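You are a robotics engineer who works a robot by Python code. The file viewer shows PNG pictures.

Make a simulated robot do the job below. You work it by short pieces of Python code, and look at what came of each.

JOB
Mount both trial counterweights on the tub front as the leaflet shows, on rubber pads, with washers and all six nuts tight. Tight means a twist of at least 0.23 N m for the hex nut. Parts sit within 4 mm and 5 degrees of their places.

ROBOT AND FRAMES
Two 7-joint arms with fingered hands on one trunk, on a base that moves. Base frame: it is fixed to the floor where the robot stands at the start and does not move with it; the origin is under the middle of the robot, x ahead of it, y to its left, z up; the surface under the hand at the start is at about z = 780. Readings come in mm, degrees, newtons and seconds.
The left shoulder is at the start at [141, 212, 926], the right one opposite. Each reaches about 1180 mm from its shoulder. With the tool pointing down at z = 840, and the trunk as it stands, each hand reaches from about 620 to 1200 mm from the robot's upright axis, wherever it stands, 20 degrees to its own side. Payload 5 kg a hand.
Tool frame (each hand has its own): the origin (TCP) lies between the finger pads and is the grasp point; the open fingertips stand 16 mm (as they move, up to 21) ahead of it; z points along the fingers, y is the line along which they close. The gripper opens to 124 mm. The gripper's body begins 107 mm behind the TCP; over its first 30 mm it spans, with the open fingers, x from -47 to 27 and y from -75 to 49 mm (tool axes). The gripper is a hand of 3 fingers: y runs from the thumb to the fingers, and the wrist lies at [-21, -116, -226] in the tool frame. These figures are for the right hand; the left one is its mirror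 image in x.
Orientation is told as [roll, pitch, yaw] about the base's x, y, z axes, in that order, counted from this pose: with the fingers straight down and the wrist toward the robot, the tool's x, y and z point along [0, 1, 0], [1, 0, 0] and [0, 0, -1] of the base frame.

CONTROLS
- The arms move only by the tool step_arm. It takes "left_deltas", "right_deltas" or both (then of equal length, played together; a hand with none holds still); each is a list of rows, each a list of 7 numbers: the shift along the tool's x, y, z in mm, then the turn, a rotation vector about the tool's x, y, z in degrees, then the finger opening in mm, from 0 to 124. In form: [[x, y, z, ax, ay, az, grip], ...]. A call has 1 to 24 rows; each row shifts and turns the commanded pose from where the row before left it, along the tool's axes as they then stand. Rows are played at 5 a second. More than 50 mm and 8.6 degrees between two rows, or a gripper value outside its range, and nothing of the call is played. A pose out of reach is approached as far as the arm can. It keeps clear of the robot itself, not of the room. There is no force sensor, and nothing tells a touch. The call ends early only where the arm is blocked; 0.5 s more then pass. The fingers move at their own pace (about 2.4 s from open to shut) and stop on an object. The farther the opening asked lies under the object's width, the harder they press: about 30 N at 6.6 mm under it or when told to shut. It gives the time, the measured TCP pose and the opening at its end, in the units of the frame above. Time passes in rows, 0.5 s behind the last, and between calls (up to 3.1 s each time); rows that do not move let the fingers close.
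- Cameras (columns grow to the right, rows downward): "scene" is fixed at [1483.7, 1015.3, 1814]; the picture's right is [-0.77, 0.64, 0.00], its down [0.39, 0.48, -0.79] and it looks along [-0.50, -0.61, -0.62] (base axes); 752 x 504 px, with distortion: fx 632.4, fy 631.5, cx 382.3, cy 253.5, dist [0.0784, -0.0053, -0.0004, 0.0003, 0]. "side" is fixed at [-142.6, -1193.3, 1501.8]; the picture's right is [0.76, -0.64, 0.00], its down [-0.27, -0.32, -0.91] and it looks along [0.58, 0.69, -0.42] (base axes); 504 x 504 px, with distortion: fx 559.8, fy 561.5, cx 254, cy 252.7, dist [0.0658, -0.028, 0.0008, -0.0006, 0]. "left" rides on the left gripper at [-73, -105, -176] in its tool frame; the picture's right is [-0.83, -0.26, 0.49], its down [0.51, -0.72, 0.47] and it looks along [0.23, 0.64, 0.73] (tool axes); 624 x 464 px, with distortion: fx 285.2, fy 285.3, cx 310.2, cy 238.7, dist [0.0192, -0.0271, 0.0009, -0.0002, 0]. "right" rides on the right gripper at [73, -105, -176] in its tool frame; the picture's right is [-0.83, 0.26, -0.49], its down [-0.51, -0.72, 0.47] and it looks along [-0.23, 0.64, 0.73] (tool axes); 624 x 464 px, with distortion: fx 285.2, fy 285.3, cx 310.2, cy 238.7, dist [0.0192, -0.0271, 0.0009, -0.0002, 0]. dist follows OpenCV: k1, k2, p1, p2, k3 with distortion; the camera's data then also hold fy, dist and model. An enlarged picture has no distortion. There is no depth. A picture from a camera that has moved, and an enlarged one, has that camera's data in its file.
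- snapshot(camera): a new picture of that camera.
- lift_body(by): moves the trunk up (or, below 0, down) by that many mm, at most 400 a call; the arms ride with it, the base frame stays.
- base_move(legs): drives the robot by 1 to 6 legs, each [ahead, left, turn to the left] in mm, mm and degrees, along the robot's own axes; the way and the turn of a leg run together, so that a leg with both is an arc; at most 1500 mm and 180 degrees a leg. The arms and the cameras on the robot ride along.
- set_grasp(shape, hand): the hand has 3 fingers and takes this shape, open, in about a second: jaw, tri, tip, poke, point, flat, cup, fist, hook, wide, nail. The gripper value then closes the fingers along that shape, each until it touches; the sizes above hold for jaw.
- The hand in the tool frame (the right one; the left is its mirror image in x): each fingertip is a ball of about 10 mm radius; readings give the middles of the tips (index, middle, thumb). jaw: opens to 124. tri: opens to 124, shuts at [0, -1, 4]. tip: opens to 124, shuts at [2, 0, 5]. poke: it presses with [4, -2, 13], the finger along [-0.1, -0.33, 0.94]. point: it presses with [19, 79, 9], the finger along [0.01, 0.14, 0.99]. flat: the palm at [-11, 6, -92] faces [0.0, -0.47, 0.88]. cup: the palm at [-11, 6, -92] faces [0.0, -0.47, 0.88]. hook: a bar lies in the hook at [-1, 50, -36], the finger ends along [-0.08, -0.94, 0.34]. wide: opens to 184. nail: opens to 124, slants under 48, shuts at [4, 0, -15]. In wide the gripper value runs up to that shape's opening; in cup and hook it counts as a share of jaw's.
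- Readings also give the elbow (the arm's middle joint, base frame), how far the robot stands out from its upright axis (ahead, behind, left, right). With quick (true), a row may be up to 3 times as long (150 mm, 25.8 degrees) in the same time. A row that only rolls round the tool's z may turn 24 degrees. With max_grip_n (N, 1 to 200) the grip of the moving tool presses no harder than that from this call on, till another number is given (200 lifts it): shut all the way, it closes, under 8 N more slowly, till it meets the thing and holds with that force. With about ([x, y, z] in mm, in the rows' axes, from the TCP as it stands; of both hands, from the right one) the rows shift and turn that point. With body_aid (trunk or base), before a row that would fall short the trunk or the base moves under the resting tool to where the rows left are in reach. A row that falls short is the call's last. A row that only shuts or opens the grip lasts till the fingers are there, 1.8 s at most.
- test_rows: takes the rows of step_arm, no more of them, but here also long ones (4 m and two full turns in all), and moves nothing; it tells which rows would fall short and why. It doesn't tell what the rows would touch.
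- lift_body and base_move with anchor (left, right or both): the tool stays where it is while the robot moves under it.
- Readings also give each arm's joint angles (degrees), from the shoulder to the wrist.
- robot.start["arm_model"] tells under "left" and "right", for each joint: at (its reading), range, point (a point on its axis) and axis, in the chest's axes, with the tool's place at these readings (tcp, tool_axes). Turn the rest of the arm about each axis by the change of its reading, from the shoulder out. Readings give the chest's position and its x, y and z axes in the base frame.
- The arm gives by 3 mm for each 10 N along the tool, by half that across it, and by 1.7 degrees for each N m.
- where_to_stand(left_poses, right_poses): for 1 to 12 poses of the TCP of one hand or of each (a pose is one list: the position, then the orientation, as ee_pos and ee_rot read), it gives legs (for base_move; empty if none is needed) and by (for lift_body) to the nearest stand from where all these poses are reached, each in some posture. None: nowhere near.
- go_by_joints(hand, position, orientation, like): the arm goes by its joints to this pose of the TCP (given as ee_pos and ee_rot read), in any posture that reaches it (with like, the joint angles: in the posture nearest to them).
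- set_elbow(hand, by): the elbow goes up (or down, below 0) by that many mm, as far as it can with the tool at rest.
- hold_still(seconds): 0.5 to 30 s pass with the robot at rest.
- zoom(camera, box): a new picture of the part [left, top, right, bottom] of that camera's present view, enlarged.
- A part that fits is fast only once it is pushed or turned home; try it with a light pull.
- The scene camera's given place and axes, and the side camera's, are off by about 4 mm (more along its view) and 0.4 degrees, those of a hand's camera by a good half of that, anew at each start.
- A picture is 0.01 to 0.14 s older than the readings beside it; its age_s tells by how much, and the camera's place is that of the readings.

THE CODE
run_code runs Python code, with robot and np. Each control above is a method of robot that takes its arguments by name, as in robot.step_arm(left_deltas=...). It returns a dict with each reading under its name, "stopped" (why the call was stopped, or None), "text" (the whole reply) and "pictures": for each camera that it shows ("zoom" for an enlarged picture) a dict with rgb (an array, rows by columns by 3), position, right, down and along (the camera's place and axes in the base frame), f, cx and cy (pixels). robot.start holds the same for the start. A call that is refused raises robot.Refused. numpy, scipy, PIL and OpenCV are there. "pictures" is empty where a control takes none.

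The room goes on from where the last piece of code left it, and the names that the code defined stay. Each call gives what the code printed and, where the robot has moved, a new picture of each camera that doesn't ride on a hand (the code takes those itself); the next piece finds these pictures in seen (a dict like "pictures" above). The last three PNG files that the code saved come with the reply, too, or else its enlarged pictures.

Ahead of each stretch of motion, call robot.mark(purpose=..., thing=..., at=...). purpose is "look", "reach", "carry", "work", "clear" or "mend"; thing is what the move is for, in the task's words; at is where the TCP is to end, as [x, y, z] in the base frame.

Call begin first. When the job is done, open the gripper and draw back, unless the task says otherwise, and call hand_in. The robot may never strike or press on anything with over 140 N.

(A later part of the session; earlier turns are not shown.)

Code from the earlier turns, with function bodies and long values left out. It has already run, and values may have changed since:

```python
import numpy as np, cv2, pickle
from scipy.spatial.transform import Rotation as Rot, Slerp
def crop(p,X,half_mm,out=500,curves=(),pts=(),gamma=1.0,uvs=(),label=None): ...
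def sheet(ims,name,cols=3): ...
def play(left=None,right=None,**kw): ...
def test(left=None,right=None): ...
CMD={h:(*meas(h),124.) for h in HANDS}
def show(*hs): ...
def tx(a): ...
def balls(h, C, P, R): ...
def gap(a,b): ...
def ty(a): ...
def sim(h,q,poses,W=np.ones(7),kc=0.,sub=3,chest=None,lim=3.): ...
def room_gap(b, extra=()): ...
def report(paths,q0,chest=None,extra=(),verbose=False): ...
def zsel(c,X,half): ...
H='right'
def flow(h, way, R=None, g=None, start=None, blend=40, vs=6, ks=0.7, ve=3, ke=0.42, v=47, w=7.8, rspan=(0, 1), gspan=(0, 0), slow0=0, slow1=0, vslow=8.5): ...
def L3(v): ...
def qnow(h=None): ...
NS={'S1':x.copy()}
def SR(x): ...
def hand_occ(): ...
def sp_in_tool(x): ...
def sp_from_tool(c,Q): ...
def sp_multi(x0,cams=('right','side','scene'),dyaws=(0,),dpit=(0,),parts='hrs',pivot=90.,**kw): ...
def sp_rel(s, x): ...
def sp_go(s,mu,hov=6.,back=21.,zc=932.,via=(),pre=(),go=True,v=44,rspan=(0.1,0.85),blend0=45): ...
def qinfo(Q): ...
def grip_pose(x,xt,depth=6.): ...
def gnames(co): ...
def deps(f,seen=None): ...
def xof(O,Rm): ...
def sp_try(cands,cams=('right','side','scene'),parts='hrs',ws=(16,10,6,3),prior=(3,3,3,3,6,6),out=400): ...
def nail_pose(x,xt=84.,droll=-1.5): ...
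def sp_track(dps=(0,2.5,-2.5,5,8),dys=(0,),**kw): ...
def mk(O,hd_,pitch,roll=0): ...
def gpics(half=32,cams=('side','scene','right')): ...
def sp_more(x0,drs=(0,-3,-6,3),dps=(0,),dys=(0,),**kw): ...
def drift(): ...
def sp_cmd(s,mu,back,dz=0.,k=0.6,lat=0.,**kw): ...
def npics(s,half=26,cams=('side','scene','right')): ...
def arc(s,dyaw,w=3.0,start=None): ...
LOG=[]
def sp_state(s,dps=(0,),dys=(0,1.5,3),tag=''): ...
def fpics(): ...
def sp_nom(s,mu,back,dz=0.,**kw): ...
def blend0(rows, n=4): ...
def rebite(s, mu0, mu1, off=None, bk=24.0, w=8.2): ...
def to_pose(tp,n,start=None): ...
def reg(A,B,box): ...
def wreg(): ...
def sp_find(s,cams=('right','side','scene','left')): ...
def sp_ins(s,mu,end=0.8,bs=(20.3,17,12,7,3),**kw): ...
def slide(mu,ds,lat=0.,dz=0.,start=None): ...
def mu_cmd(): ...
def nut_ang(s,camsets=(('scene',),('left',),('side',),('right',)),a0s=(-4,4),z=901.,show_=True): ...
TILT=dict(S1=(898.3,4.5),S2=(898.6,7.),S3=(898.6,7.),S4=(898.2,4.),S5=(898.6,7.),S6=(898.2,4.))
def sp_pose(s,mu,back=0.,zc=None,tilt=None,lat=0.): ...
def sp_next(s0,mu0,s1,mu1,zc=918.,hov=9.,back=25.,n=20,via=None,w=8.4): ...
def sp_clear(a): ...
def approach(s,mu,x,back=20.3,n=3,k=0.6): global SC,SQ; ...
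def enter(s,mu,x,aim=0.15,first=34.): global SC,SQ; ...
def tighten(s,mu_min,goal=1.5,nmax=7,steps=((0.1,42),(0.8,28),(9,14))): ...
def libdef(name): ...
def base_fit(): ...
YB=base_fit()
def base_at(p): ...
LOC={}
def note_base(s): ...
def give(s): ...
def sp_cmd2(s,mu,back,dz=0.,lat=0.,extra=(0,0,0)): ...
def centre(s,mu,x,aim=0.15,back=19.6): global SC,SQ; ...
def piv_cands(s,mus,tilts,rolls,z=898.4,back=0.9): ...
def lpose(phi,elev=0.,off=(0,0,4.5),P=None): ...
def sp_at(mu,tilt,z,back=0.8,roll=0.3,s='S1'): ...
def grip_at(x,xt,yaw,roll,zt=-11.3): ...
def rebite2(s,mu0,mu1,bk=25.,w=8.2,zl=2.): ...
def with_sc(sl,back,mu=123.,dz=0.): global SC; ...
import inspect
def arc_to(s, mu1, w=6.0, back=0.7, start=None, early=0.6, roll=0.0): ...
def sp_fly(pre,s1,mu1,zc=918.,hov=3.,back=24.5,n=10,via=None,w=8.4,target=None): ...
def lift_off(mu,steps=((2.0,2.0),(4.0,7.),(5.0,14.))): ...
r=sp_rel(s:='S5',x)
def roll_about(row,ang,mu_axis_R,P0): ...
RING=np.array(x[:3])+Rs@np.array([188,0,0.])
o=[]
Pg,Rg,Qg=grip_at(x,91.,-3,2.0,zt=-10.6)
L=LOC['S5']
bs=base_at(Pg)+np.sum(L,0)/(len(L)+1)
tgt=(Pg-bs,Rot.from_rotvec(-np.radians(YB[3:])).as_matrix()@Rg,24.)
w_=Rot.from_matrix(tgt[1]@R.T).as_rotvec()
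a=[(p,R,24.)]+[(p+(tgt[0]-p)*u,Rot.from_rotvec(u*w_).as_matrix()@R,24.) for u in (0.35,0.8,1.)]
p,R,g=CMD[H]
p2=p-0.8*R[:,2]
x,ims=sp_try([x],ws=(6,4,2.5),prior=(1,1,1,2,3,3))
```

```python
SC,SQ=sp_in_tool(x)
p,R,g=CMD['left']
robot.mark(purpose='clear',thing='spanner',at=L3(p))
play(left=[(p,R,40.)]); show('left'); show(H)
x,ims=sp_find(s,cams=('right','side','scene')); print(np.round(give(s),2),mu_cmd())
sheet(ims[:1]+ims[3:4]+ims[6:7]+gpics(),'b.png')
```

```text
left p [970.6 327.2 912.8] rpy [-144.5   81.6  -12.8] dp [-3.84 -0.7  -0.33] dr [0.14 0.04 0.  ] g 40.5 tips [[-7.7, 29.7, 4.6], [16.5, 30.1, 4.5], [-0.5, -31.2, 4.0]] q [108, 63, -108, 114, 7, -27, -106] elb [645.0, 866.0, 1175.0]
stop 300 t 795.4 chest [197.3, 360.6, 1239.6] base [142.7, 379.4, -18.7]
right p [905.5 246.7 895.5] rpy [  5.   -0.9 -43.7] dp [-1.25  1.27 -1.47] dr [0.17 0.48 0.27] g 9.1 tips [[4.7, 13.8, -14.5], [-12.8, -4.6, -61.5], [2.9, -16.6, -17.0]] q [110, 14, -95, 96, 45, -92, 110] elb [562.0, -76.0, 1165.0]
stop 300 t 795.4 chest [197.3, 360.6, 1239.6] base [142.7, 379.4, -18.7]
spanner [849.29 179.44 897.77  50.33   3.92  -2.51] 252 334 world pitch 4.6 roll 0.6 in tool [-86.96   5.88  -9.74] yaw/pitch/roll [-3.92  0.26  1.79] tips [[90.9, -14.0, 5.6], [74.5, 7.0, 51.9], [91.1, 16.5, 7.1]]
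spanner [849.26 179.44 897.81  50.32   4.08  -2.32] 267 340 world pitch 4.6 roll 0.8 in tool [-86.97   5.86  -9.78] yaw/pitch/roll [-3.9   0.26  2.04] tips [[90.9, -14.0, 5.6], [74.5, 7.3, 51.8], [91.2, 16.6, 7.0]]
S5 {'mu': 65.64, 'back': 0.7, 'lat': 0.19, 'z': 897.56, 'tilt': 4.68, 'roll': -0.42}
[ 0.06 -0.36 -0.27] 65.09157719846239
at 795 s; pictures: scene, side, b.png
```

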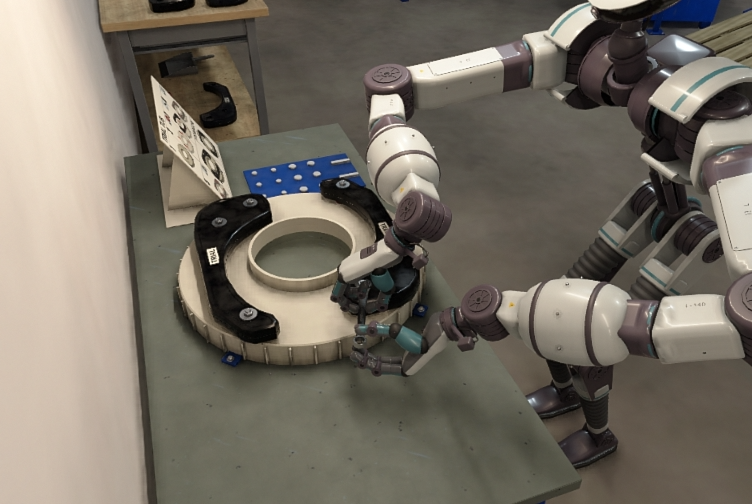

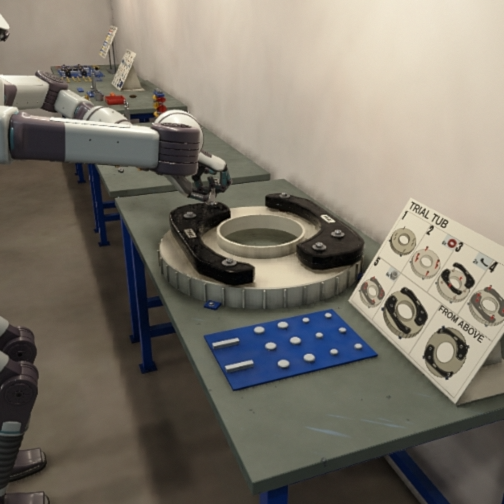

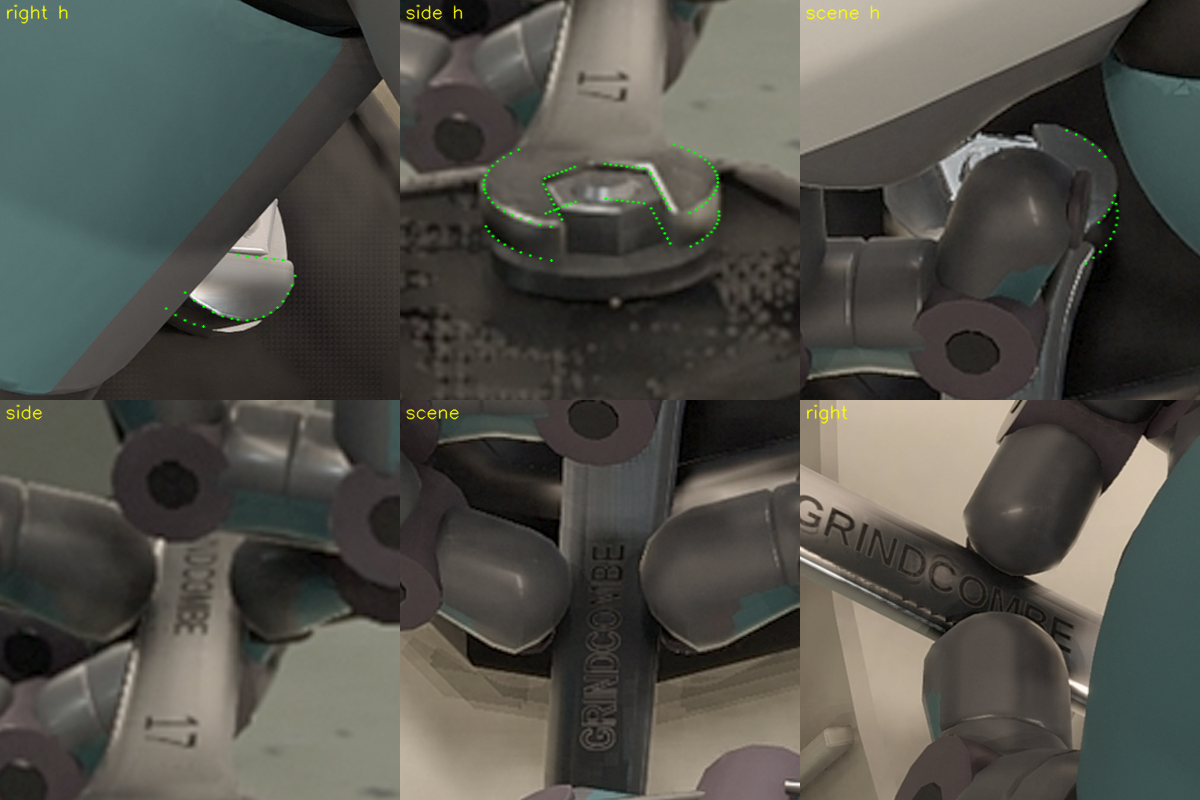

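```python
SC,SQ=sp_in_tool(x); note_base(s)
pl,Rl,gl=CMD['left']
b=flow('left',[pl-70*Rl[:,2],np.array([960,540,975.])],g=40.)
a=[CMD[H]]*2+arc(s,-11.,w=2.6)
n=max(len(a),len(b)); a2=a+[a[-1]]*(n-len(a)); b2=b+[b[-1]]*(n-len(b))
print(len(a),len(b),test(left=b2,right=a2)[:25],report({'left':b2,'right':a2},{h:qnow(h) for h in ('left','right')}))
robot.mark(purpose='work',thing='hex nut',at=L3(a2[-1][0])); play(left=b2,right=a2); show(H)
x,ims=sp_state(s,tag='b2',dys=(0,1.5,-1.5,3)); print(np.round(give(s),2))
sheet(ims[:1]+ims[3:4]+ims[6:7]+gpics(),'b.png')
```

```text
8 12 every row is in reach
lef  | left margin 12 (j7) room 154 dq 9.3 err 0.0 end [137, 87, -132, 117, 56, -10, -160] | right margin 17 (j6) room 147 dq 1.3 err 0.0 end [110, 12, -94, 91, 46, -98, 117] | gap 79
right p [917.6 235.  896.2] rpy [  5.1  -1.1 -54.8] dp [-1.29  2.09 -0.77] dr [0.19 0.21 0.2 ] g 9.2 tips [[6.4, 12.0, -14.2], [-12.8, -4.6, -61.5], [2.3, -17.7, -16.6]] q [110, 12, -94, 91, 46, -98, 117] elb [575.0, -57.0, 1162.0]
stop 301 t 798.1 chest [195.8, 358.8, 1238.4] base [142.7, 379.4, -18.7]
spanner [850.61 178.28 897.08  40.93   5.02  -2.27] 255 327 world pitch 5.0 roll 2.3 in tool [-87.04   7.71  -8.53] yaw/pitch/roll [-5.49 -0.03  3.86] tips [[92.6, -12.8, 6.5], [75.1, 8.7, 52.5], [91.4, 17.2, 6.9]]
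S5 b2 {'mu': 56.19, 'back': 0.43, 'lat': -0.97, 'z': 896.8, 'tilt': 5.44, 'roll': 0.9} mu cmd 54.41 lag 1.78 drift tool [ 0.08 -2.46  0.73] rot [ 0.29 -0.05 -0.17] tips [[6.4, 12.0, -14.2], [2.3, -17.7, -16.6]] g 9.2
[0.63 0.17 0.5 ]
at 798 s; pictures: scene, side, b.png
```

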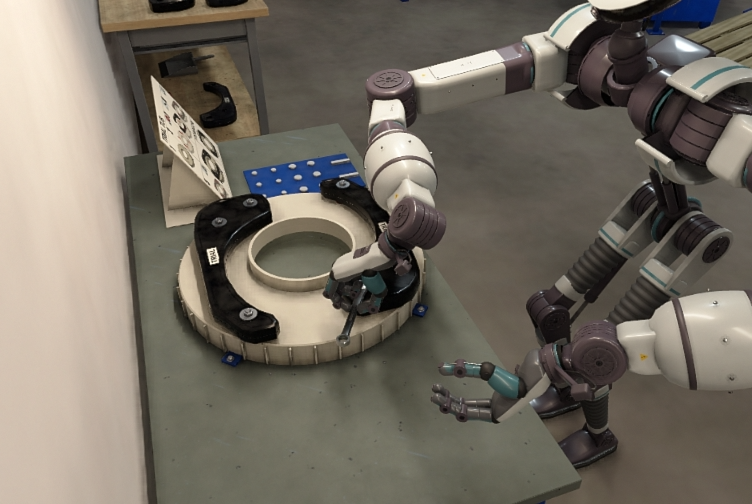

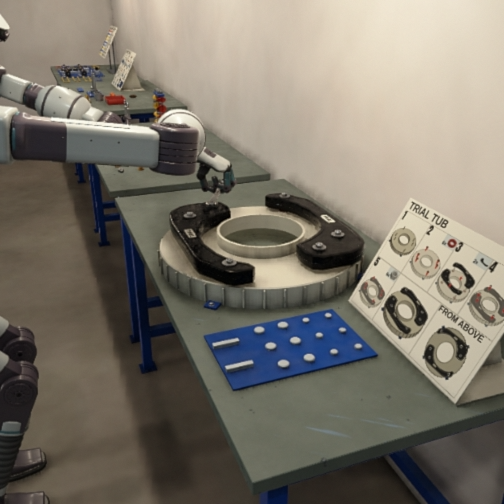

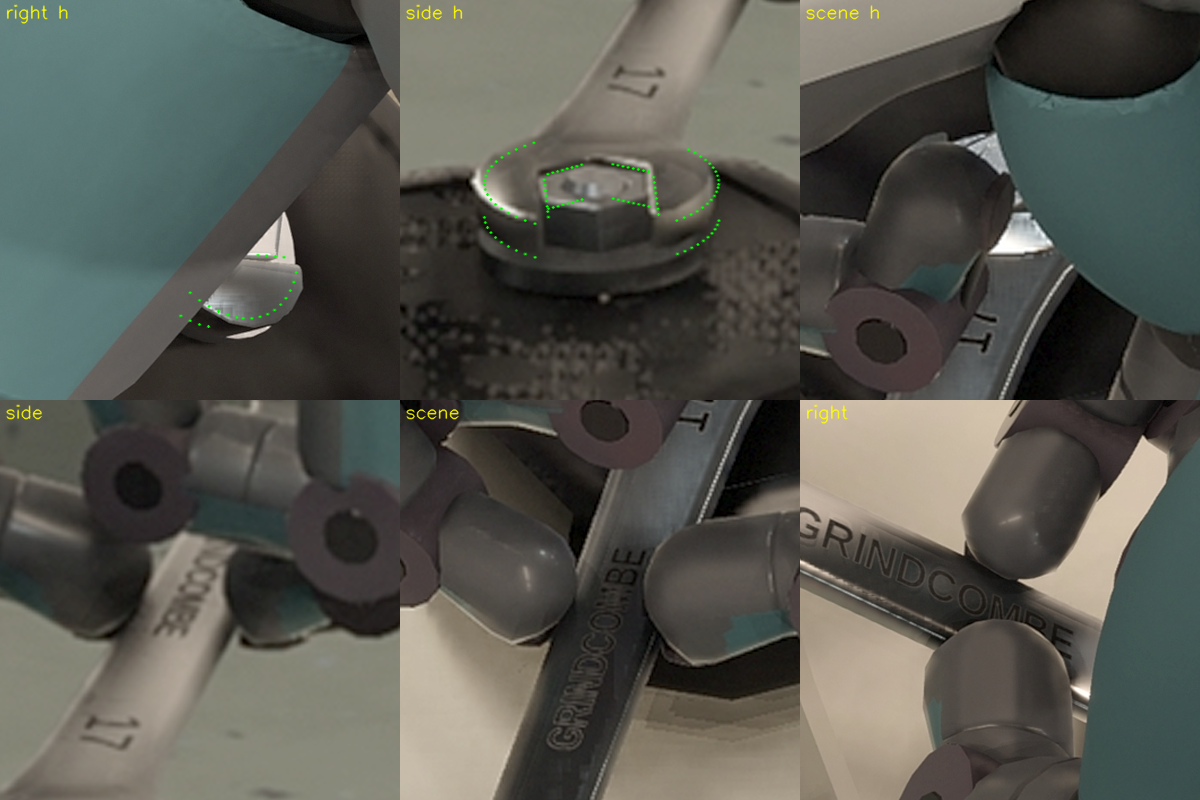

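```python
def draw_off(s,ease,mu_nut,ds=(0.,3.0,6.3,9.0)):
    a=arc(s,ease,w=3.0)[-1:]
    b=arc(s,ease*0.6,w=3.0)[-1:]+slide(mu_nut,(-0.6,)+tuple(-d for d in ds[1:]),start=a[-1])
    tt=test(right=b)
    if 'every row' not in tt: print(tt[:300]); return None
    robot.mark(purpose='clear',thing='hex nut',at=L3(b[-1][0])); play(right=b); show(H)
    x,ims=sp_find(s,cams=('right','side','scene')); print('give',np.round(give(s),2),'mu cmd',round(mu_cmd(),2))
    sheet(ims[:1]+ims[3:4]+ims[6:7]+npics(s,half=20,cams=('side',))+gpics(cams=('scene','right')),'b.png'); return x
x=draw_off('S5',2.6,57.3)
```

```text
right p [919.6 243.9 894.1] rpy [  5.2  -1.  -52.5] dp [-1.48  0.29 -2.82] dr [ 0.3   0.23 -0.15] g 9.0 tips [[6.4, 12.0, -14.2], [-12.8, -4.6, -61.5], [2.3, -17.7, -16.6]] q [110, 11, -94, 91, 46, -96, 115] elb [570.0, -55.0, 1159.0]
stop 302 t 799.4 chest [195.9, 358.6, 1238.4] base [142.7, 379.4, -18.7]
spanner [853.3  184.46 899.28  42.95   0.14  -4.05] 259 348 world pitch 3.1 roll -2.7 in tool [-88.02   6.93 -13.01] yaw/pitch/roll [-5.49  1.99 -1.38] tips [[93.4, -14.2, 4.1], [74.3, 3.2, 51.2], [92.1, 15.7, 7.1]]
spanner [853.22 184.57 899.42  42.86  -0.63  -4.67] 285 349 world pitch 3.0 roll -3.6 in tool [-88.01   6.8  -13.15] yaw/pitch/roll [-5.42  2.05 -2.36] tips [[93.4, -14.3, 3.9], [74.2, 2.3, 51.2], [92.0, 15.6, 7.3]]
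S5 {'mu': 58.23, 'back': 7.1, 'lat': -0.0, 'z': 899.31, 'tilt': 1.93, 'roll': -4.3}
give [-0.56 -1.18 -1.54] mu cmd 57.01
at 799 s; pictures: scene, side, b.png
```

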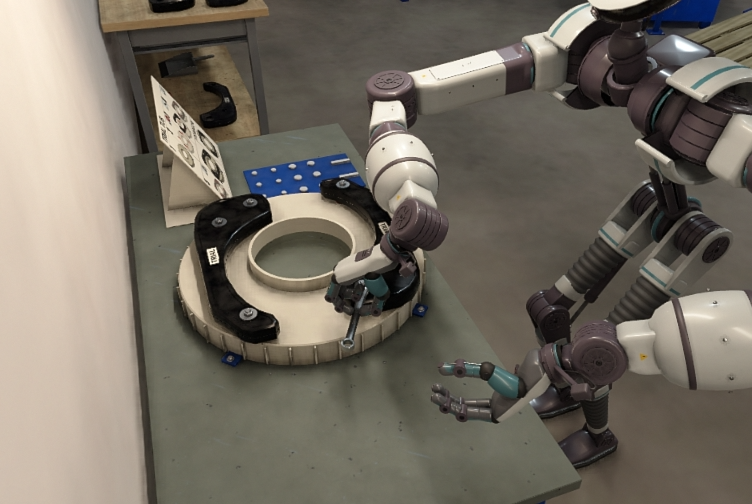

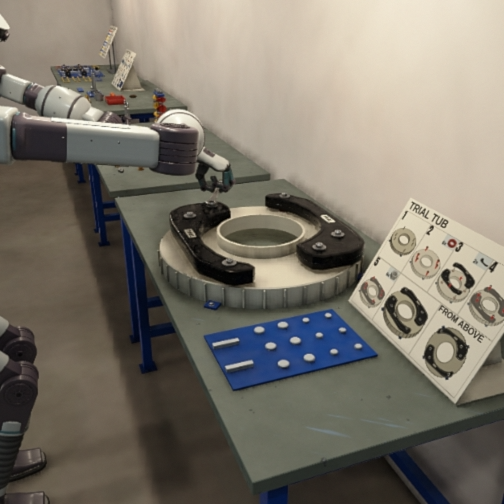

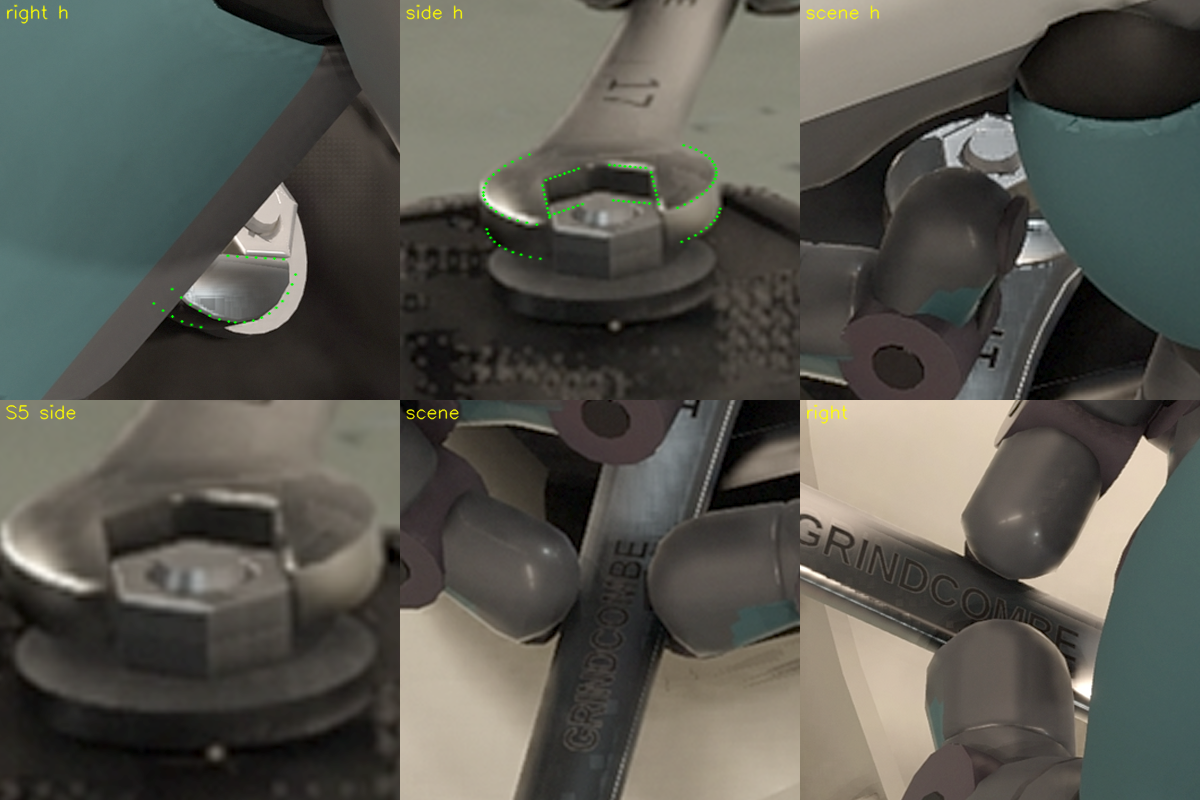

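```python
SC,SQ=sp_in_tool(x)
b=slide(57.8,(-3.5,-8.5,-12.5))
b=[(p+np.array([0,0,dz]),R,g) for (p,R,g),dz in zip(b,(0,0.5,2.5))]
robot.mark(purpose='clear',thing='hex nut',at=L3(b[-1][0])); play(right=b); show(H)
x,ims=sp_find(s,cams=('right','side','scene')); print('give',np.round(give(s),2),'mu cmd',round(mu_cmd(),2))
o=nut_ang('S5',camsets=(('side',),('right',)),a0s=(-12,-7))
sheet(ims[:1]+ims[3:4]+ims[6:7]+gpics()+o,'b.png')
```

```text
right p [926.3 255.4 897.8] rpy [  5.2  -1.  -52.5] dp [-1.45  1.18 -1.62] dr [ 0.3  0.2 -0.1] g 8.7 tips [[6.4, 12.0, -14.2], [-13.1, -4.3, -62.9], [1.5, -18.2, -16.0]] q [110, 10, -93, 89, 46, -97, 115] elb [576.0, -44.0, 1162.0]
stop 303 t 800.3 chest [196.0, 358.7, 1238.5] base [142.8, 379.4, -18.7]
spanner [859.18 193.62 899.27  43.26  -0.31  -7.6 ] 202 294 world pitch 5.3 roll -5.4 in tool [-90.41   8.14  -9.52] yaw/pitch/roll [-5.88 -0.26 -3.88] tips [[95.9, -14.0, 3.3], [78.4, 0.8, 53.2], [94.1, 16.3, 7.2]]
spanner [857.59 191.62 900.13  43.5    0.16  -5.69] 252 346 world pitch 4.2 roll -3.8 in tool [-92.79   8.78 -10.59] yaw/pitch/roll [-6.03  0.82 -2.34] tips [[98.2, -13.8, 4.5], [79.9, 2.5, 53.6], [96.5, 16.6, 7.5]]
S5 {'mu': 58.92, 'back': 15.4, 'lat': -0.23, 'z': 899.96, 'tilt': 3.08, 'roll': -4.78}
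give [ 0.03 -0.53 -0.32] mu cmd 58.39
(('side',), [847.43, 175.88, 900.93, 28.62, 2.12, -1.89], array([-110.3 ,   15.09,  -12.87]))
(('side',), [847.43, 175.92, 900.95, 28.97, 0.1, -0.12], array([-110.28,   15.06,  -12.89]))
(('right',), [848.0, 176.49, 901.0, 25.79, -0.06, 0.02], array([-109.48,   14.95,  -12.86]))
(('right',), [847.9, 176.47, 900.97, 27.32, -0.54, 0.01], array([-109.57,   14.91,  -12.84]))
at 800 s; pictures: scene, side, b.png
```

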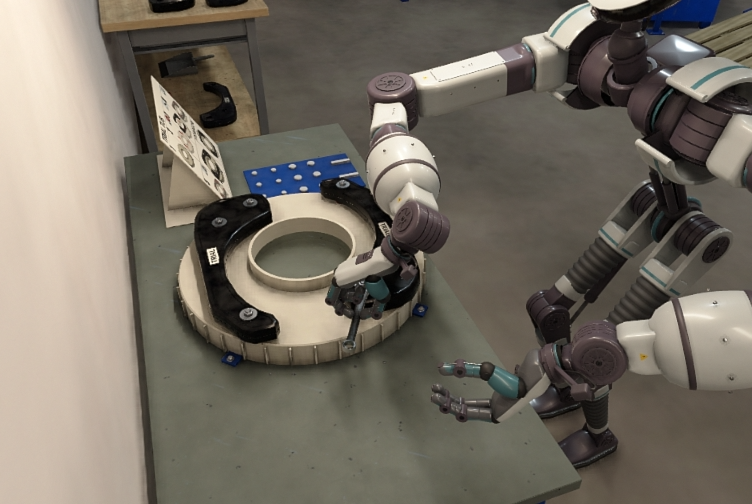

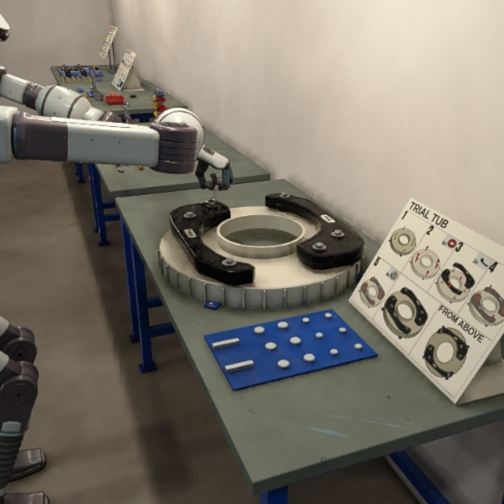

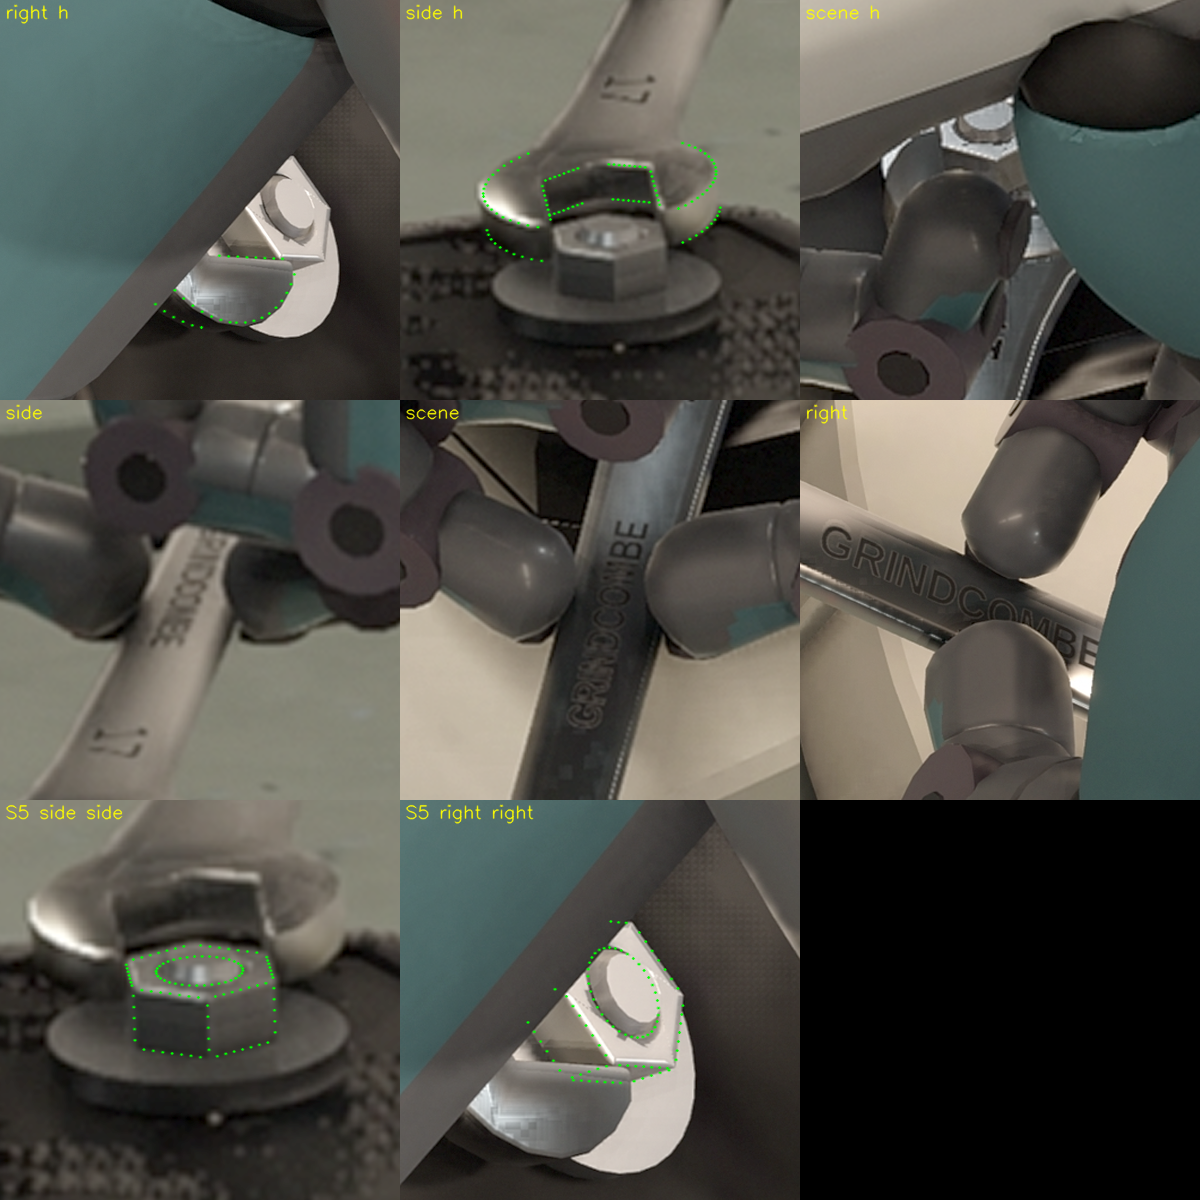

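```python
SC,SQ=sp_in_tool(x); NS['S5'][3]=28.0
o=nut_ang('S2',camsets=(('scene',),('side',),('scene','side')),a0s=(-4,4))+nut_ang('S3',camsets=(('scene',),('side',),('scene','side')),a0s=(-4,4)); sheet(o,'c.png')
LB=np.array([[858,-392,781],[717,-784,781],[998,-446,1048],[857,-838,1048.]])
LP=np.array([LB[0]+(LB[1]-LB[0])*u+(LB[2]-LB[0])*v for u in np.linspace(0,1,30) for v in np.linspace(0,1,22)])
def leaf_gap(ps,q0=None):
    o=sim(H,qnow(H) if q0 is None else q0,ps); C=np.array([a[1] for a in o]); bs=balls(H,C,np.array([p[0] for p in ps]),np.array([p[1] for p in ps]))
    return bs
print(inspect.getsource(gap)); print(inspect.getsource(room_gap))
```

```text
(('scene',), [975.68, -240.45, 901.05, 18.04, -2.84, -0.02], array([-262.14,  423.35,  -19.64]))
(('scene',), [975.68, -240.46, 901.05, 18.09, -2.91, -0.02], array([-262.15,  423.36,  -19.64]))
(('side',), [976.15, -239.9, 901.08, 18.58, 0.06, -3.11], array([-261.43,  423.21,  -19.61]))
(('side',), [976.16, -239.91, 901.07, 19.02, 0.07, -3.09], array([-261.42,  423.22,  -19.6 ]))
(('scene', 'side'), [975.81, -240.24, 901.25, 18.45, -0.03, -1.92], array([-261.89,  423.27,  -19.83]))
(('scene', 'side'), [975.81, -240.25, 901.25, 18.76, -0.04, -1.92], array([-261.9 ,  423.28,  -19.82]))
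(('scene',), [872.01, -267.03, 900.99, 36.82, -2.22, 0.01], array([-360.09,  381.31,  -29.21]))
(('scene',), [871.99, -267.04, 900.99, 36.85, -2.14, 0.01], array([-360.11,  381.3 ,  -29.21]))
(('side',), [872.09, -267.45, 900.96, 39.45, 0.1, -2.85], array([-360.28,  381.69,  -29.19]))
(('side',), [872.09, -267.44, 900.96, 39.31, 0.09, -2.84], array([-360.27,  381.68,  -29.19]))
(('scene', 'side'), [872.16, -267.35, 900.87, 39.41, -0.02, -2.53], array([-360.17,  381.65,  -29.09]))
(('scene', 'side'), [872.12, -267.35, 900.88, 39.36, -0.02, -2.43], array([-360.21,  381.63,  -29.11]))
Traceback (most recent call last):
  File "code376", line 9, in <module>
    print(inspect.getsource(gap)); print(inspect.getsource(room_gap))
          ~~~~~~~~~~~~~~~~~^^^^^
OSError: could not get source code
at 800 s; pictures: c.png
```

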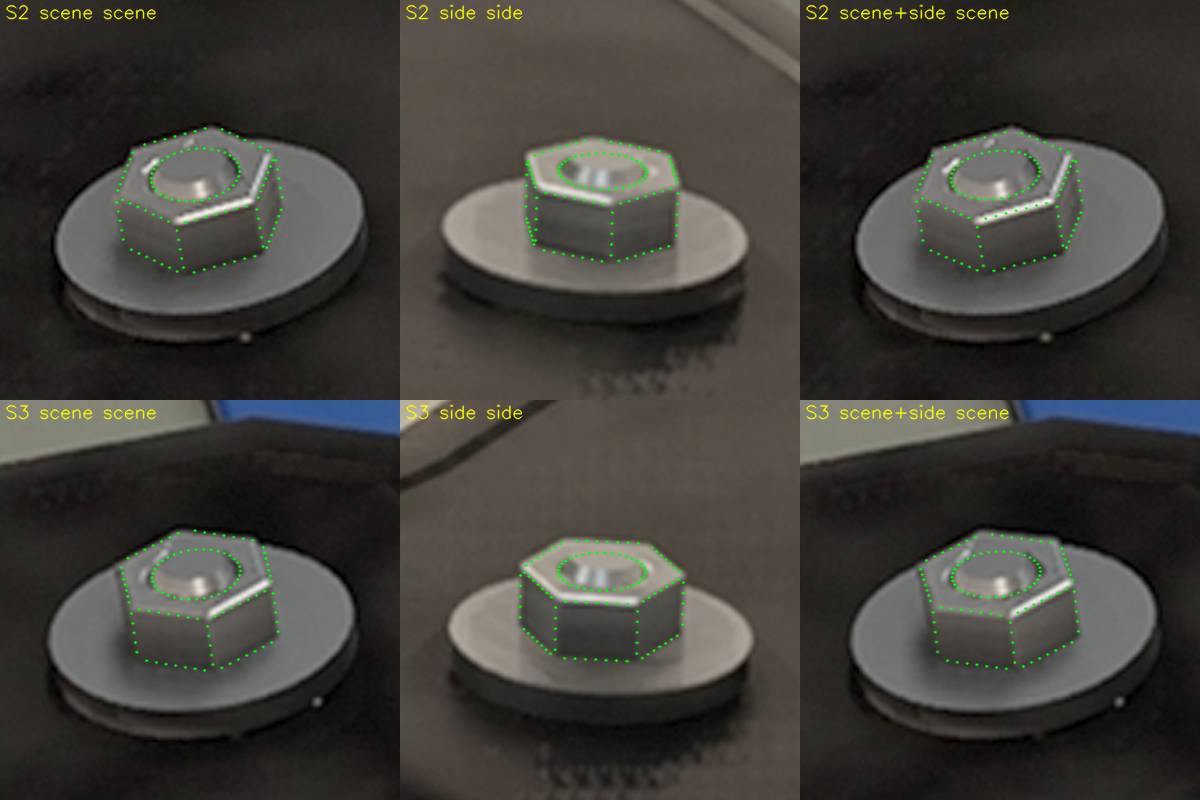

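```python
TILT['S2']=(898.7,6.0); TILT['S3']=(898.7,6.0)
a=sp_fly(lift_off(58.5,steps=((3.0,0.3),(7.5,3.),(11.,10.))),'S2',168.6,zc=930.,n=15,hov=3.5)
bs=leaf_gap(a); print(type(bs),[np.shape(b_) for b_ in bs])
def leaf_d(ps):
    bs=leaf_gap(ps); P_,r_=bs
    return min((np.linalg.norm(P_[i][:,None]-LP[None],axis=2).min(1)-r_).min() for i in range(len(P_)))
print(np.array([q[0] for q in a]).round(0).tolist()); print(sp_clear(a)); print(test(right=a)[:30]); print(report({H:a,'left':[CMD['left']]*len(a)},{h:qnow(h) for h in ('left','right')}))
for mu1 in (108,78,60,45,30):
    c=[sp_cmd2('S2',m_,0.8) for m_ in np.linspace(168.6,mu1,22)]
    print(mu1,report({H:a+c},{H:qnow(H)}),[t for t in sp_clear(c) if t[1]!='S2'],round(leaf_d(a+c)))
a3=sp_fly(lift_off(58.5,steps=((3.0,0.3),(7.5,3.),(11.,10.))),'S3',189.4,zc=930.,n=15,hov=3.5)
for mu1 in (189,129,90,70,55):
    c=[sp_cmd2('S3',m_,0.8) for m_ in np.linspace(189.4,mu1,22)]
    print(mu1,report({H:a3+c},{H:qnow(H)}),[t for t in sp_clear(c) if t[1]!='S3'],round(leaf_d(a3+c)))
```

```text
<class 'tuple'> [(18, 14, 3), (14,)]
[[929.0, 257.0, 900.0], [932.0, 261.0, 902.0], [934.0, 264.0, 909.0], [932.0, 252.0, 924.0], [929.0, 232.0, 930.0], [925.0, 205.0, 930.0], [920.0, 172.0, 930.0], [914.0, 135.0, 930.0], [908.0, 95.0, 930.0], [902.0, 53.0, 930.0], [895.0, 10.0, 930.0], [889.0, -32.0, 930.0], [883.0, -71.0, 930.0], [878.0, -107.0, 930.0], [873.0, -139.0, 930.0], [869.0, -165.0, 929.0], [866.0, -183.0, 919.0], [865.0, -193.0, 904.0]]
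[(0, 'S5', 1, 10, 897.7), (1, 'S5', 1, 14, 900.4), (2, 'S5', 1, 18, 907.4), (17, 'S2', 0, 13, 898.8)]
every row is in reach
right fi
 | right margin 18 (j6) room 149 dq 19.3 err 0.0 end [107, 41, -82, 57, 115, -76, -63] | left margin 9 (j7) room 221 dq 2.3 err 0.0 end [132, 88, -126, 117, 59, -10, -163] | gap 192
108  | right margin 18 (j6) room 146 dq 19.3 err 0.0 end [114, 38, -95, 67, 87, -48, 17] [] 147
78  | right margin 18 (j6) room 146 dq 19.3 err 0.0 end [116, 31, -101, 61, 71, -53, 56] [] 147
60  | right margin 18 (j6) room 146 dq 19.3 err 0.0 end [117, 25, -102, 53, 68, -60, 73] [] 147
45  | right margin 18 (j6) room 146 dq 19.3 err 0.0 end [116, 19, -103, 43, 67, -66, 82] [] 147
30  | right margin 18 (j6) room 146 dq 19.3 err 0.0 end [114, 11, -103, 25, 69, -70, 86] [] 147
189  | right margin 18 (j6) room 149 dq 19.2 err 0.0 end [108, 47, -85, 58, 119, -88, -85] [] 170
129  | right margin 18 (j6) room 149 dq 19.2 err 0.0 end [112, 54, -92, 83, 99, -51, -10] [] 170
90  | right margin 18 (j6) room 149 dq 19.2 err 0.0 end [116, 48, -99, 84, 70, -52, 49] [] 170
70  | right margin 18 (j6) room 149 dq 19.2 err 0.0 end [116, 43, -99, 80, 62, -60, 71] [] 170
55  | right margin 18 (j6) room 149 dq 19.2 err 0.0 end [116, 39, -100, 74, 60, -66, 84] [] 158
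at 800 s; pictures: scene, side
```

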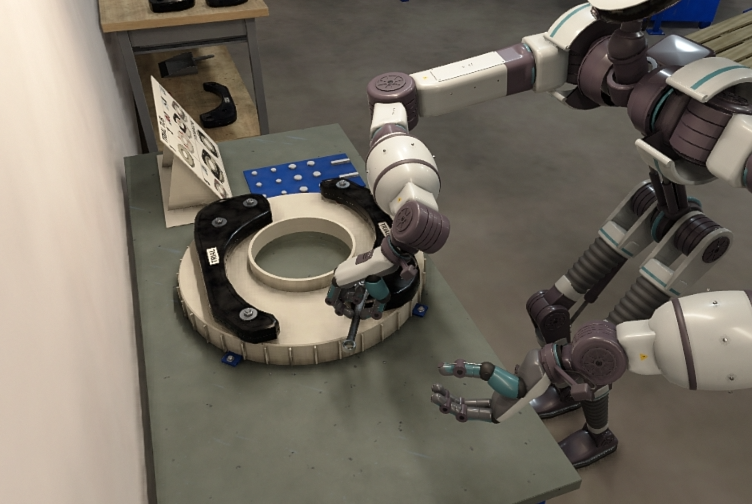

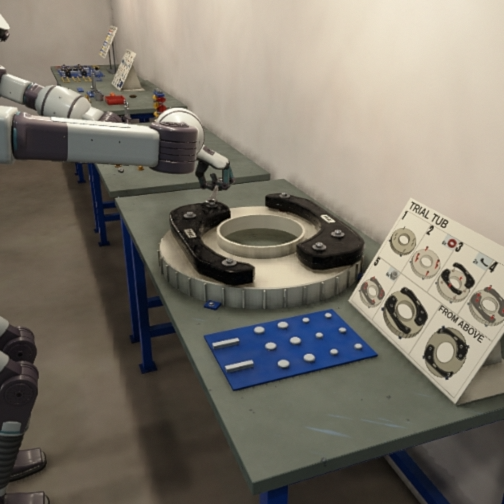

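```python
a=sp_fly(lift_off(58.5,steps=((3.0,0.3),(7.5,3.),(11.,10.))),'S2',168.6,zc=930.,n=18,hov=3.5)
robot.mark(purpose='carry',thing='spanner',at=L3(a[-1][0]))
play(right=a); show(H); s='S2'; note_base(s)
x,ims=sp_find(s,cams=('right','side','scene')); print(np.round(give(s),2), mu_cmd())
o=nut_ang(s,camsets=(('scene',),('side',),('right',)),a0s=(-3,3))
sheet(ims[:1]+ims[3:4]+ims[6:7]+gpics()+o[:3],'b.png')
```

```text
right p [ 864.8 -193.8  901.7] rpy [ 6.3  4.2 57.4] dp [-0.1  -0.89 -1.87] dr [ 0.25  0.07 -0.05] g 3.1 tips [[5.9, 9.7, -14.1], [-12.8, -1.7, -71.6], [2.5, -17.7, -13.7]] q [107, 41, -81, 56, 114, -76, -63] elb [414.0, -240.0, 1163.0]
stop 304 t 805.0 chest [196.0, 358.3, 1238.9] base [142.7, 379.3, -18.7]
spanner [ 950.3  -237.34  899.92  152.36   17.05   -2.19] 230 389 world pitch 5.9 roll -16.1 in tool [-95.02   9.46  -9.45] yaw/pitch/roll [ -6.2    0.82 -19.68] tips [[100.2, -12.5, 2.0], [82.0, -19.3, 60.4], [99.8, 13.6, 10.9]]
spanner [ 951.39 -237.56  899.63  152.58   17.81   -2.38] 236 403 world pitch 6.0 roll -16.9 in tool [-96.08   9.88  -9.31] yaw/pitch/roll [ -6.48   0.73 -20.42] tips [[101.3, -12.7, 1.7], [83.3, -20.2, 60.1], [101.0, 13.3, 11.0]]
S2 {'mu': 168.1, 'back': 21.63, 'lat': 2.75, 'z': 899.52, 'tilt': 1.39, 'roll': -17.91}
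[ 1.   -0.02 -0.51] 168.4348168150438
(('scene',), [975.74, -240.35, 901.05, 19.09, -2.33, -0.01], array([-117.71,   20.53,  -13.92]))
(('scene',), [975.72, -240.37, 901.05, 19.39, -2.5, -0.02], array([-117.71,   20.5 ,  -13.92]))
(('side',), [976.31, -239.85, 901.11, 15.26, 0.03, -2.98], array([-117.91,   21.25,  -14.05]))
(('side',), [976.27, -239.84, 901.11, 17.64, 0.04, -2.54], array([-117.87,   21.24,  -14.05]))
(('right',), [975.41, -240.64, 900.99, 18.0, 0.0, -1.25], array([-117.6 ,   20.12,  -13.81]))
(('right',), [975.4, -240.63, 901.0, 18.12, 0.0, -1.29], array([-117.59,   20.11,  -13.82]))
at 805 s; pictures: scene, side, b.png
```

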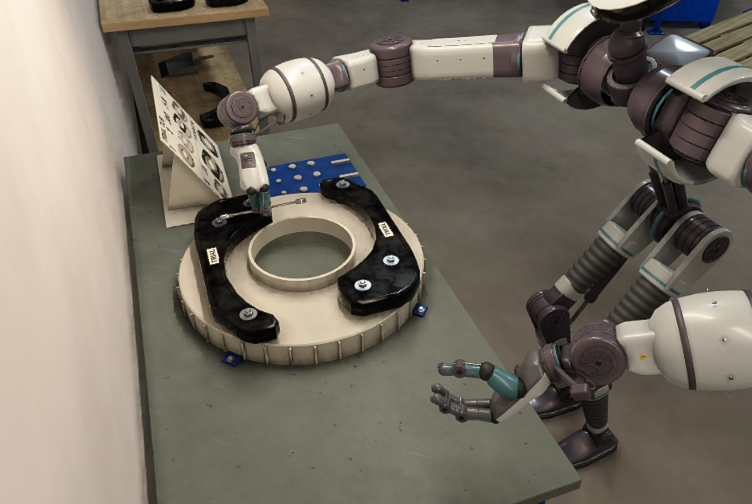

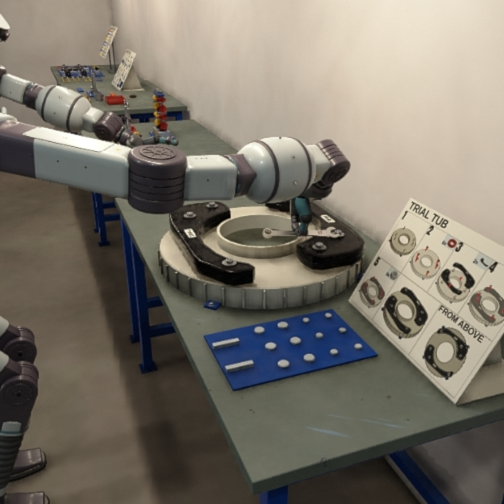

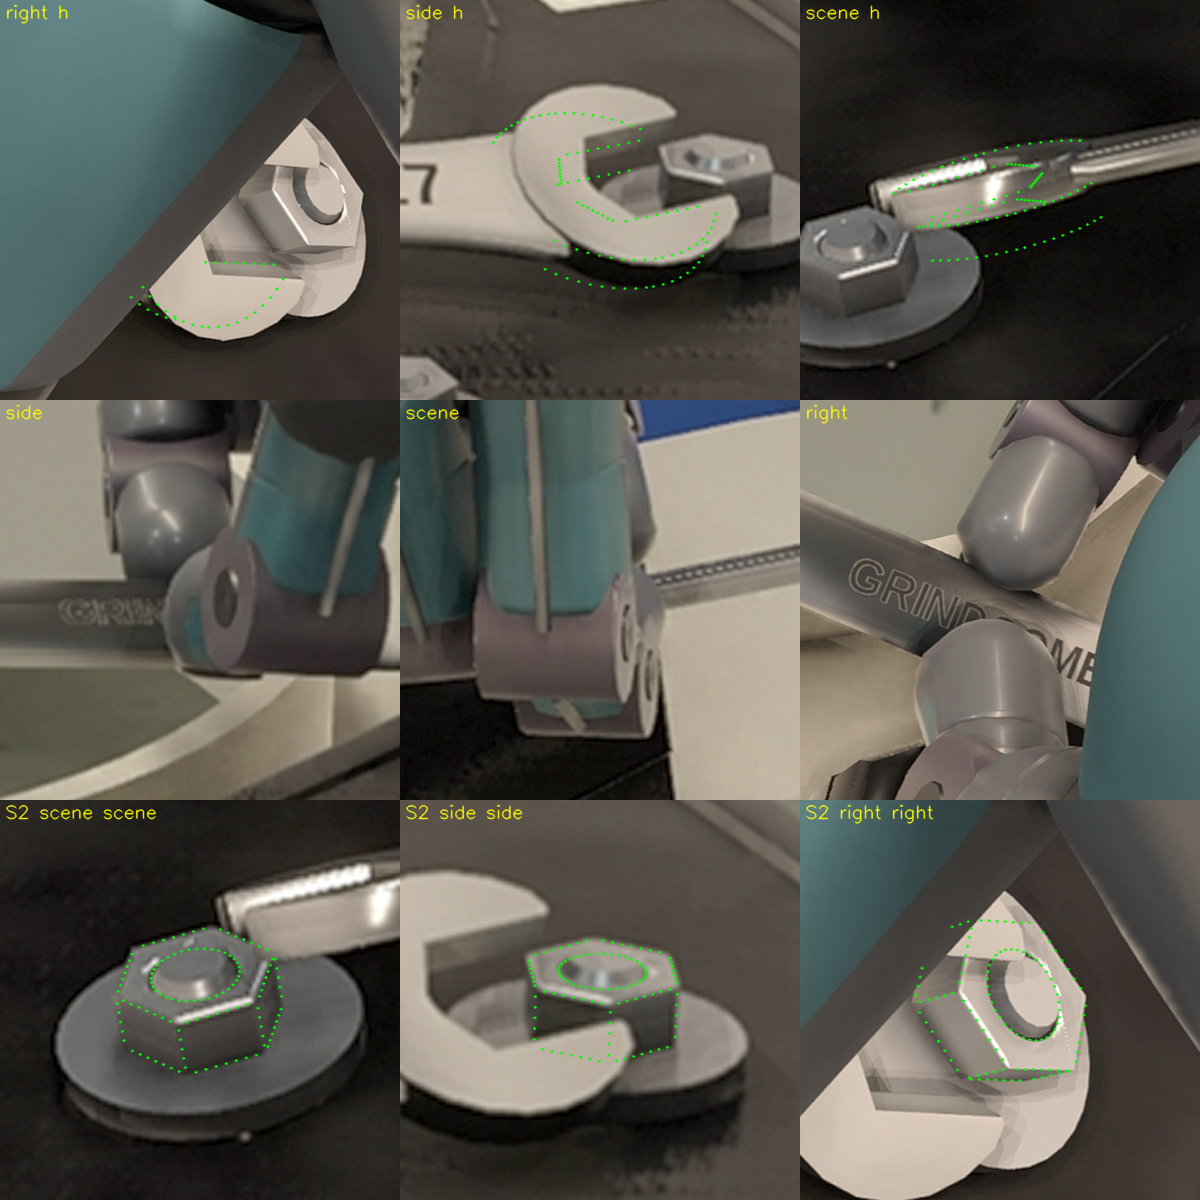

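```python
def sp_wide(x,s,cams=('right','side','scene')):
    Rm=SR(x); c=[]
    for dx in (0,-3,-6):
        for dr in (0,-6,-12):
            for dp in (0,2):
                piv=np.array(x[:3])+Rm[:,0]*100; Rq=Rm@ty(dp)@tx(dr); c.append(xof(piv-Rq[:,0]*(100-dx),Rq))
    x,ims=sp_try(c,cams=cams,ws=(14,9,5,3))
    x,ims=sp_more(x,drs=(0,-3,3),dps=(0,1,-1),dys=(0,1,-1),ws=(6,4,2.5),cams=cams)
    print(s,{k:float(v) for k,v in sp_rel(s,x).items()}); return x,ims
x,ims=sp_wide(x,s); sheet(ims,'b.png')
```

```text
spanner [ 953.65 -240.26  902.26  152.13   26.67   -7.93] 385 509 world pitch 5.3 roll -27.2 in tool [-99.14   8.64 -12.2 ] yaw/pitch/roll [ -6.37   1.47 -30.84] tips [[104.2, -13.2, -2.6], [85.4, -31.0, 53.2], [103.9, 10.7, 11.2]]
spanner [ 953.64 -240.26  902.26  152.13   26.7    -7.95] 399 508 world pitch 5.3 roll -27.3 in tool [-99.13   8.64 -12.2 ] yaw/pitch/roll [ -6.37   1.47 -30.88] tips [[104.2, -13.3, -2.6], [85.4, -31.1, 53.2], [103.8, 10.6, 11.2]]
S2 {'mu': 166.97, 'back': 18.77, 'lat': 5.35, 'z': 902.3, 'tilt': -1.87, 'roll': -27.79}
at 805 s; pictures: b.png
```

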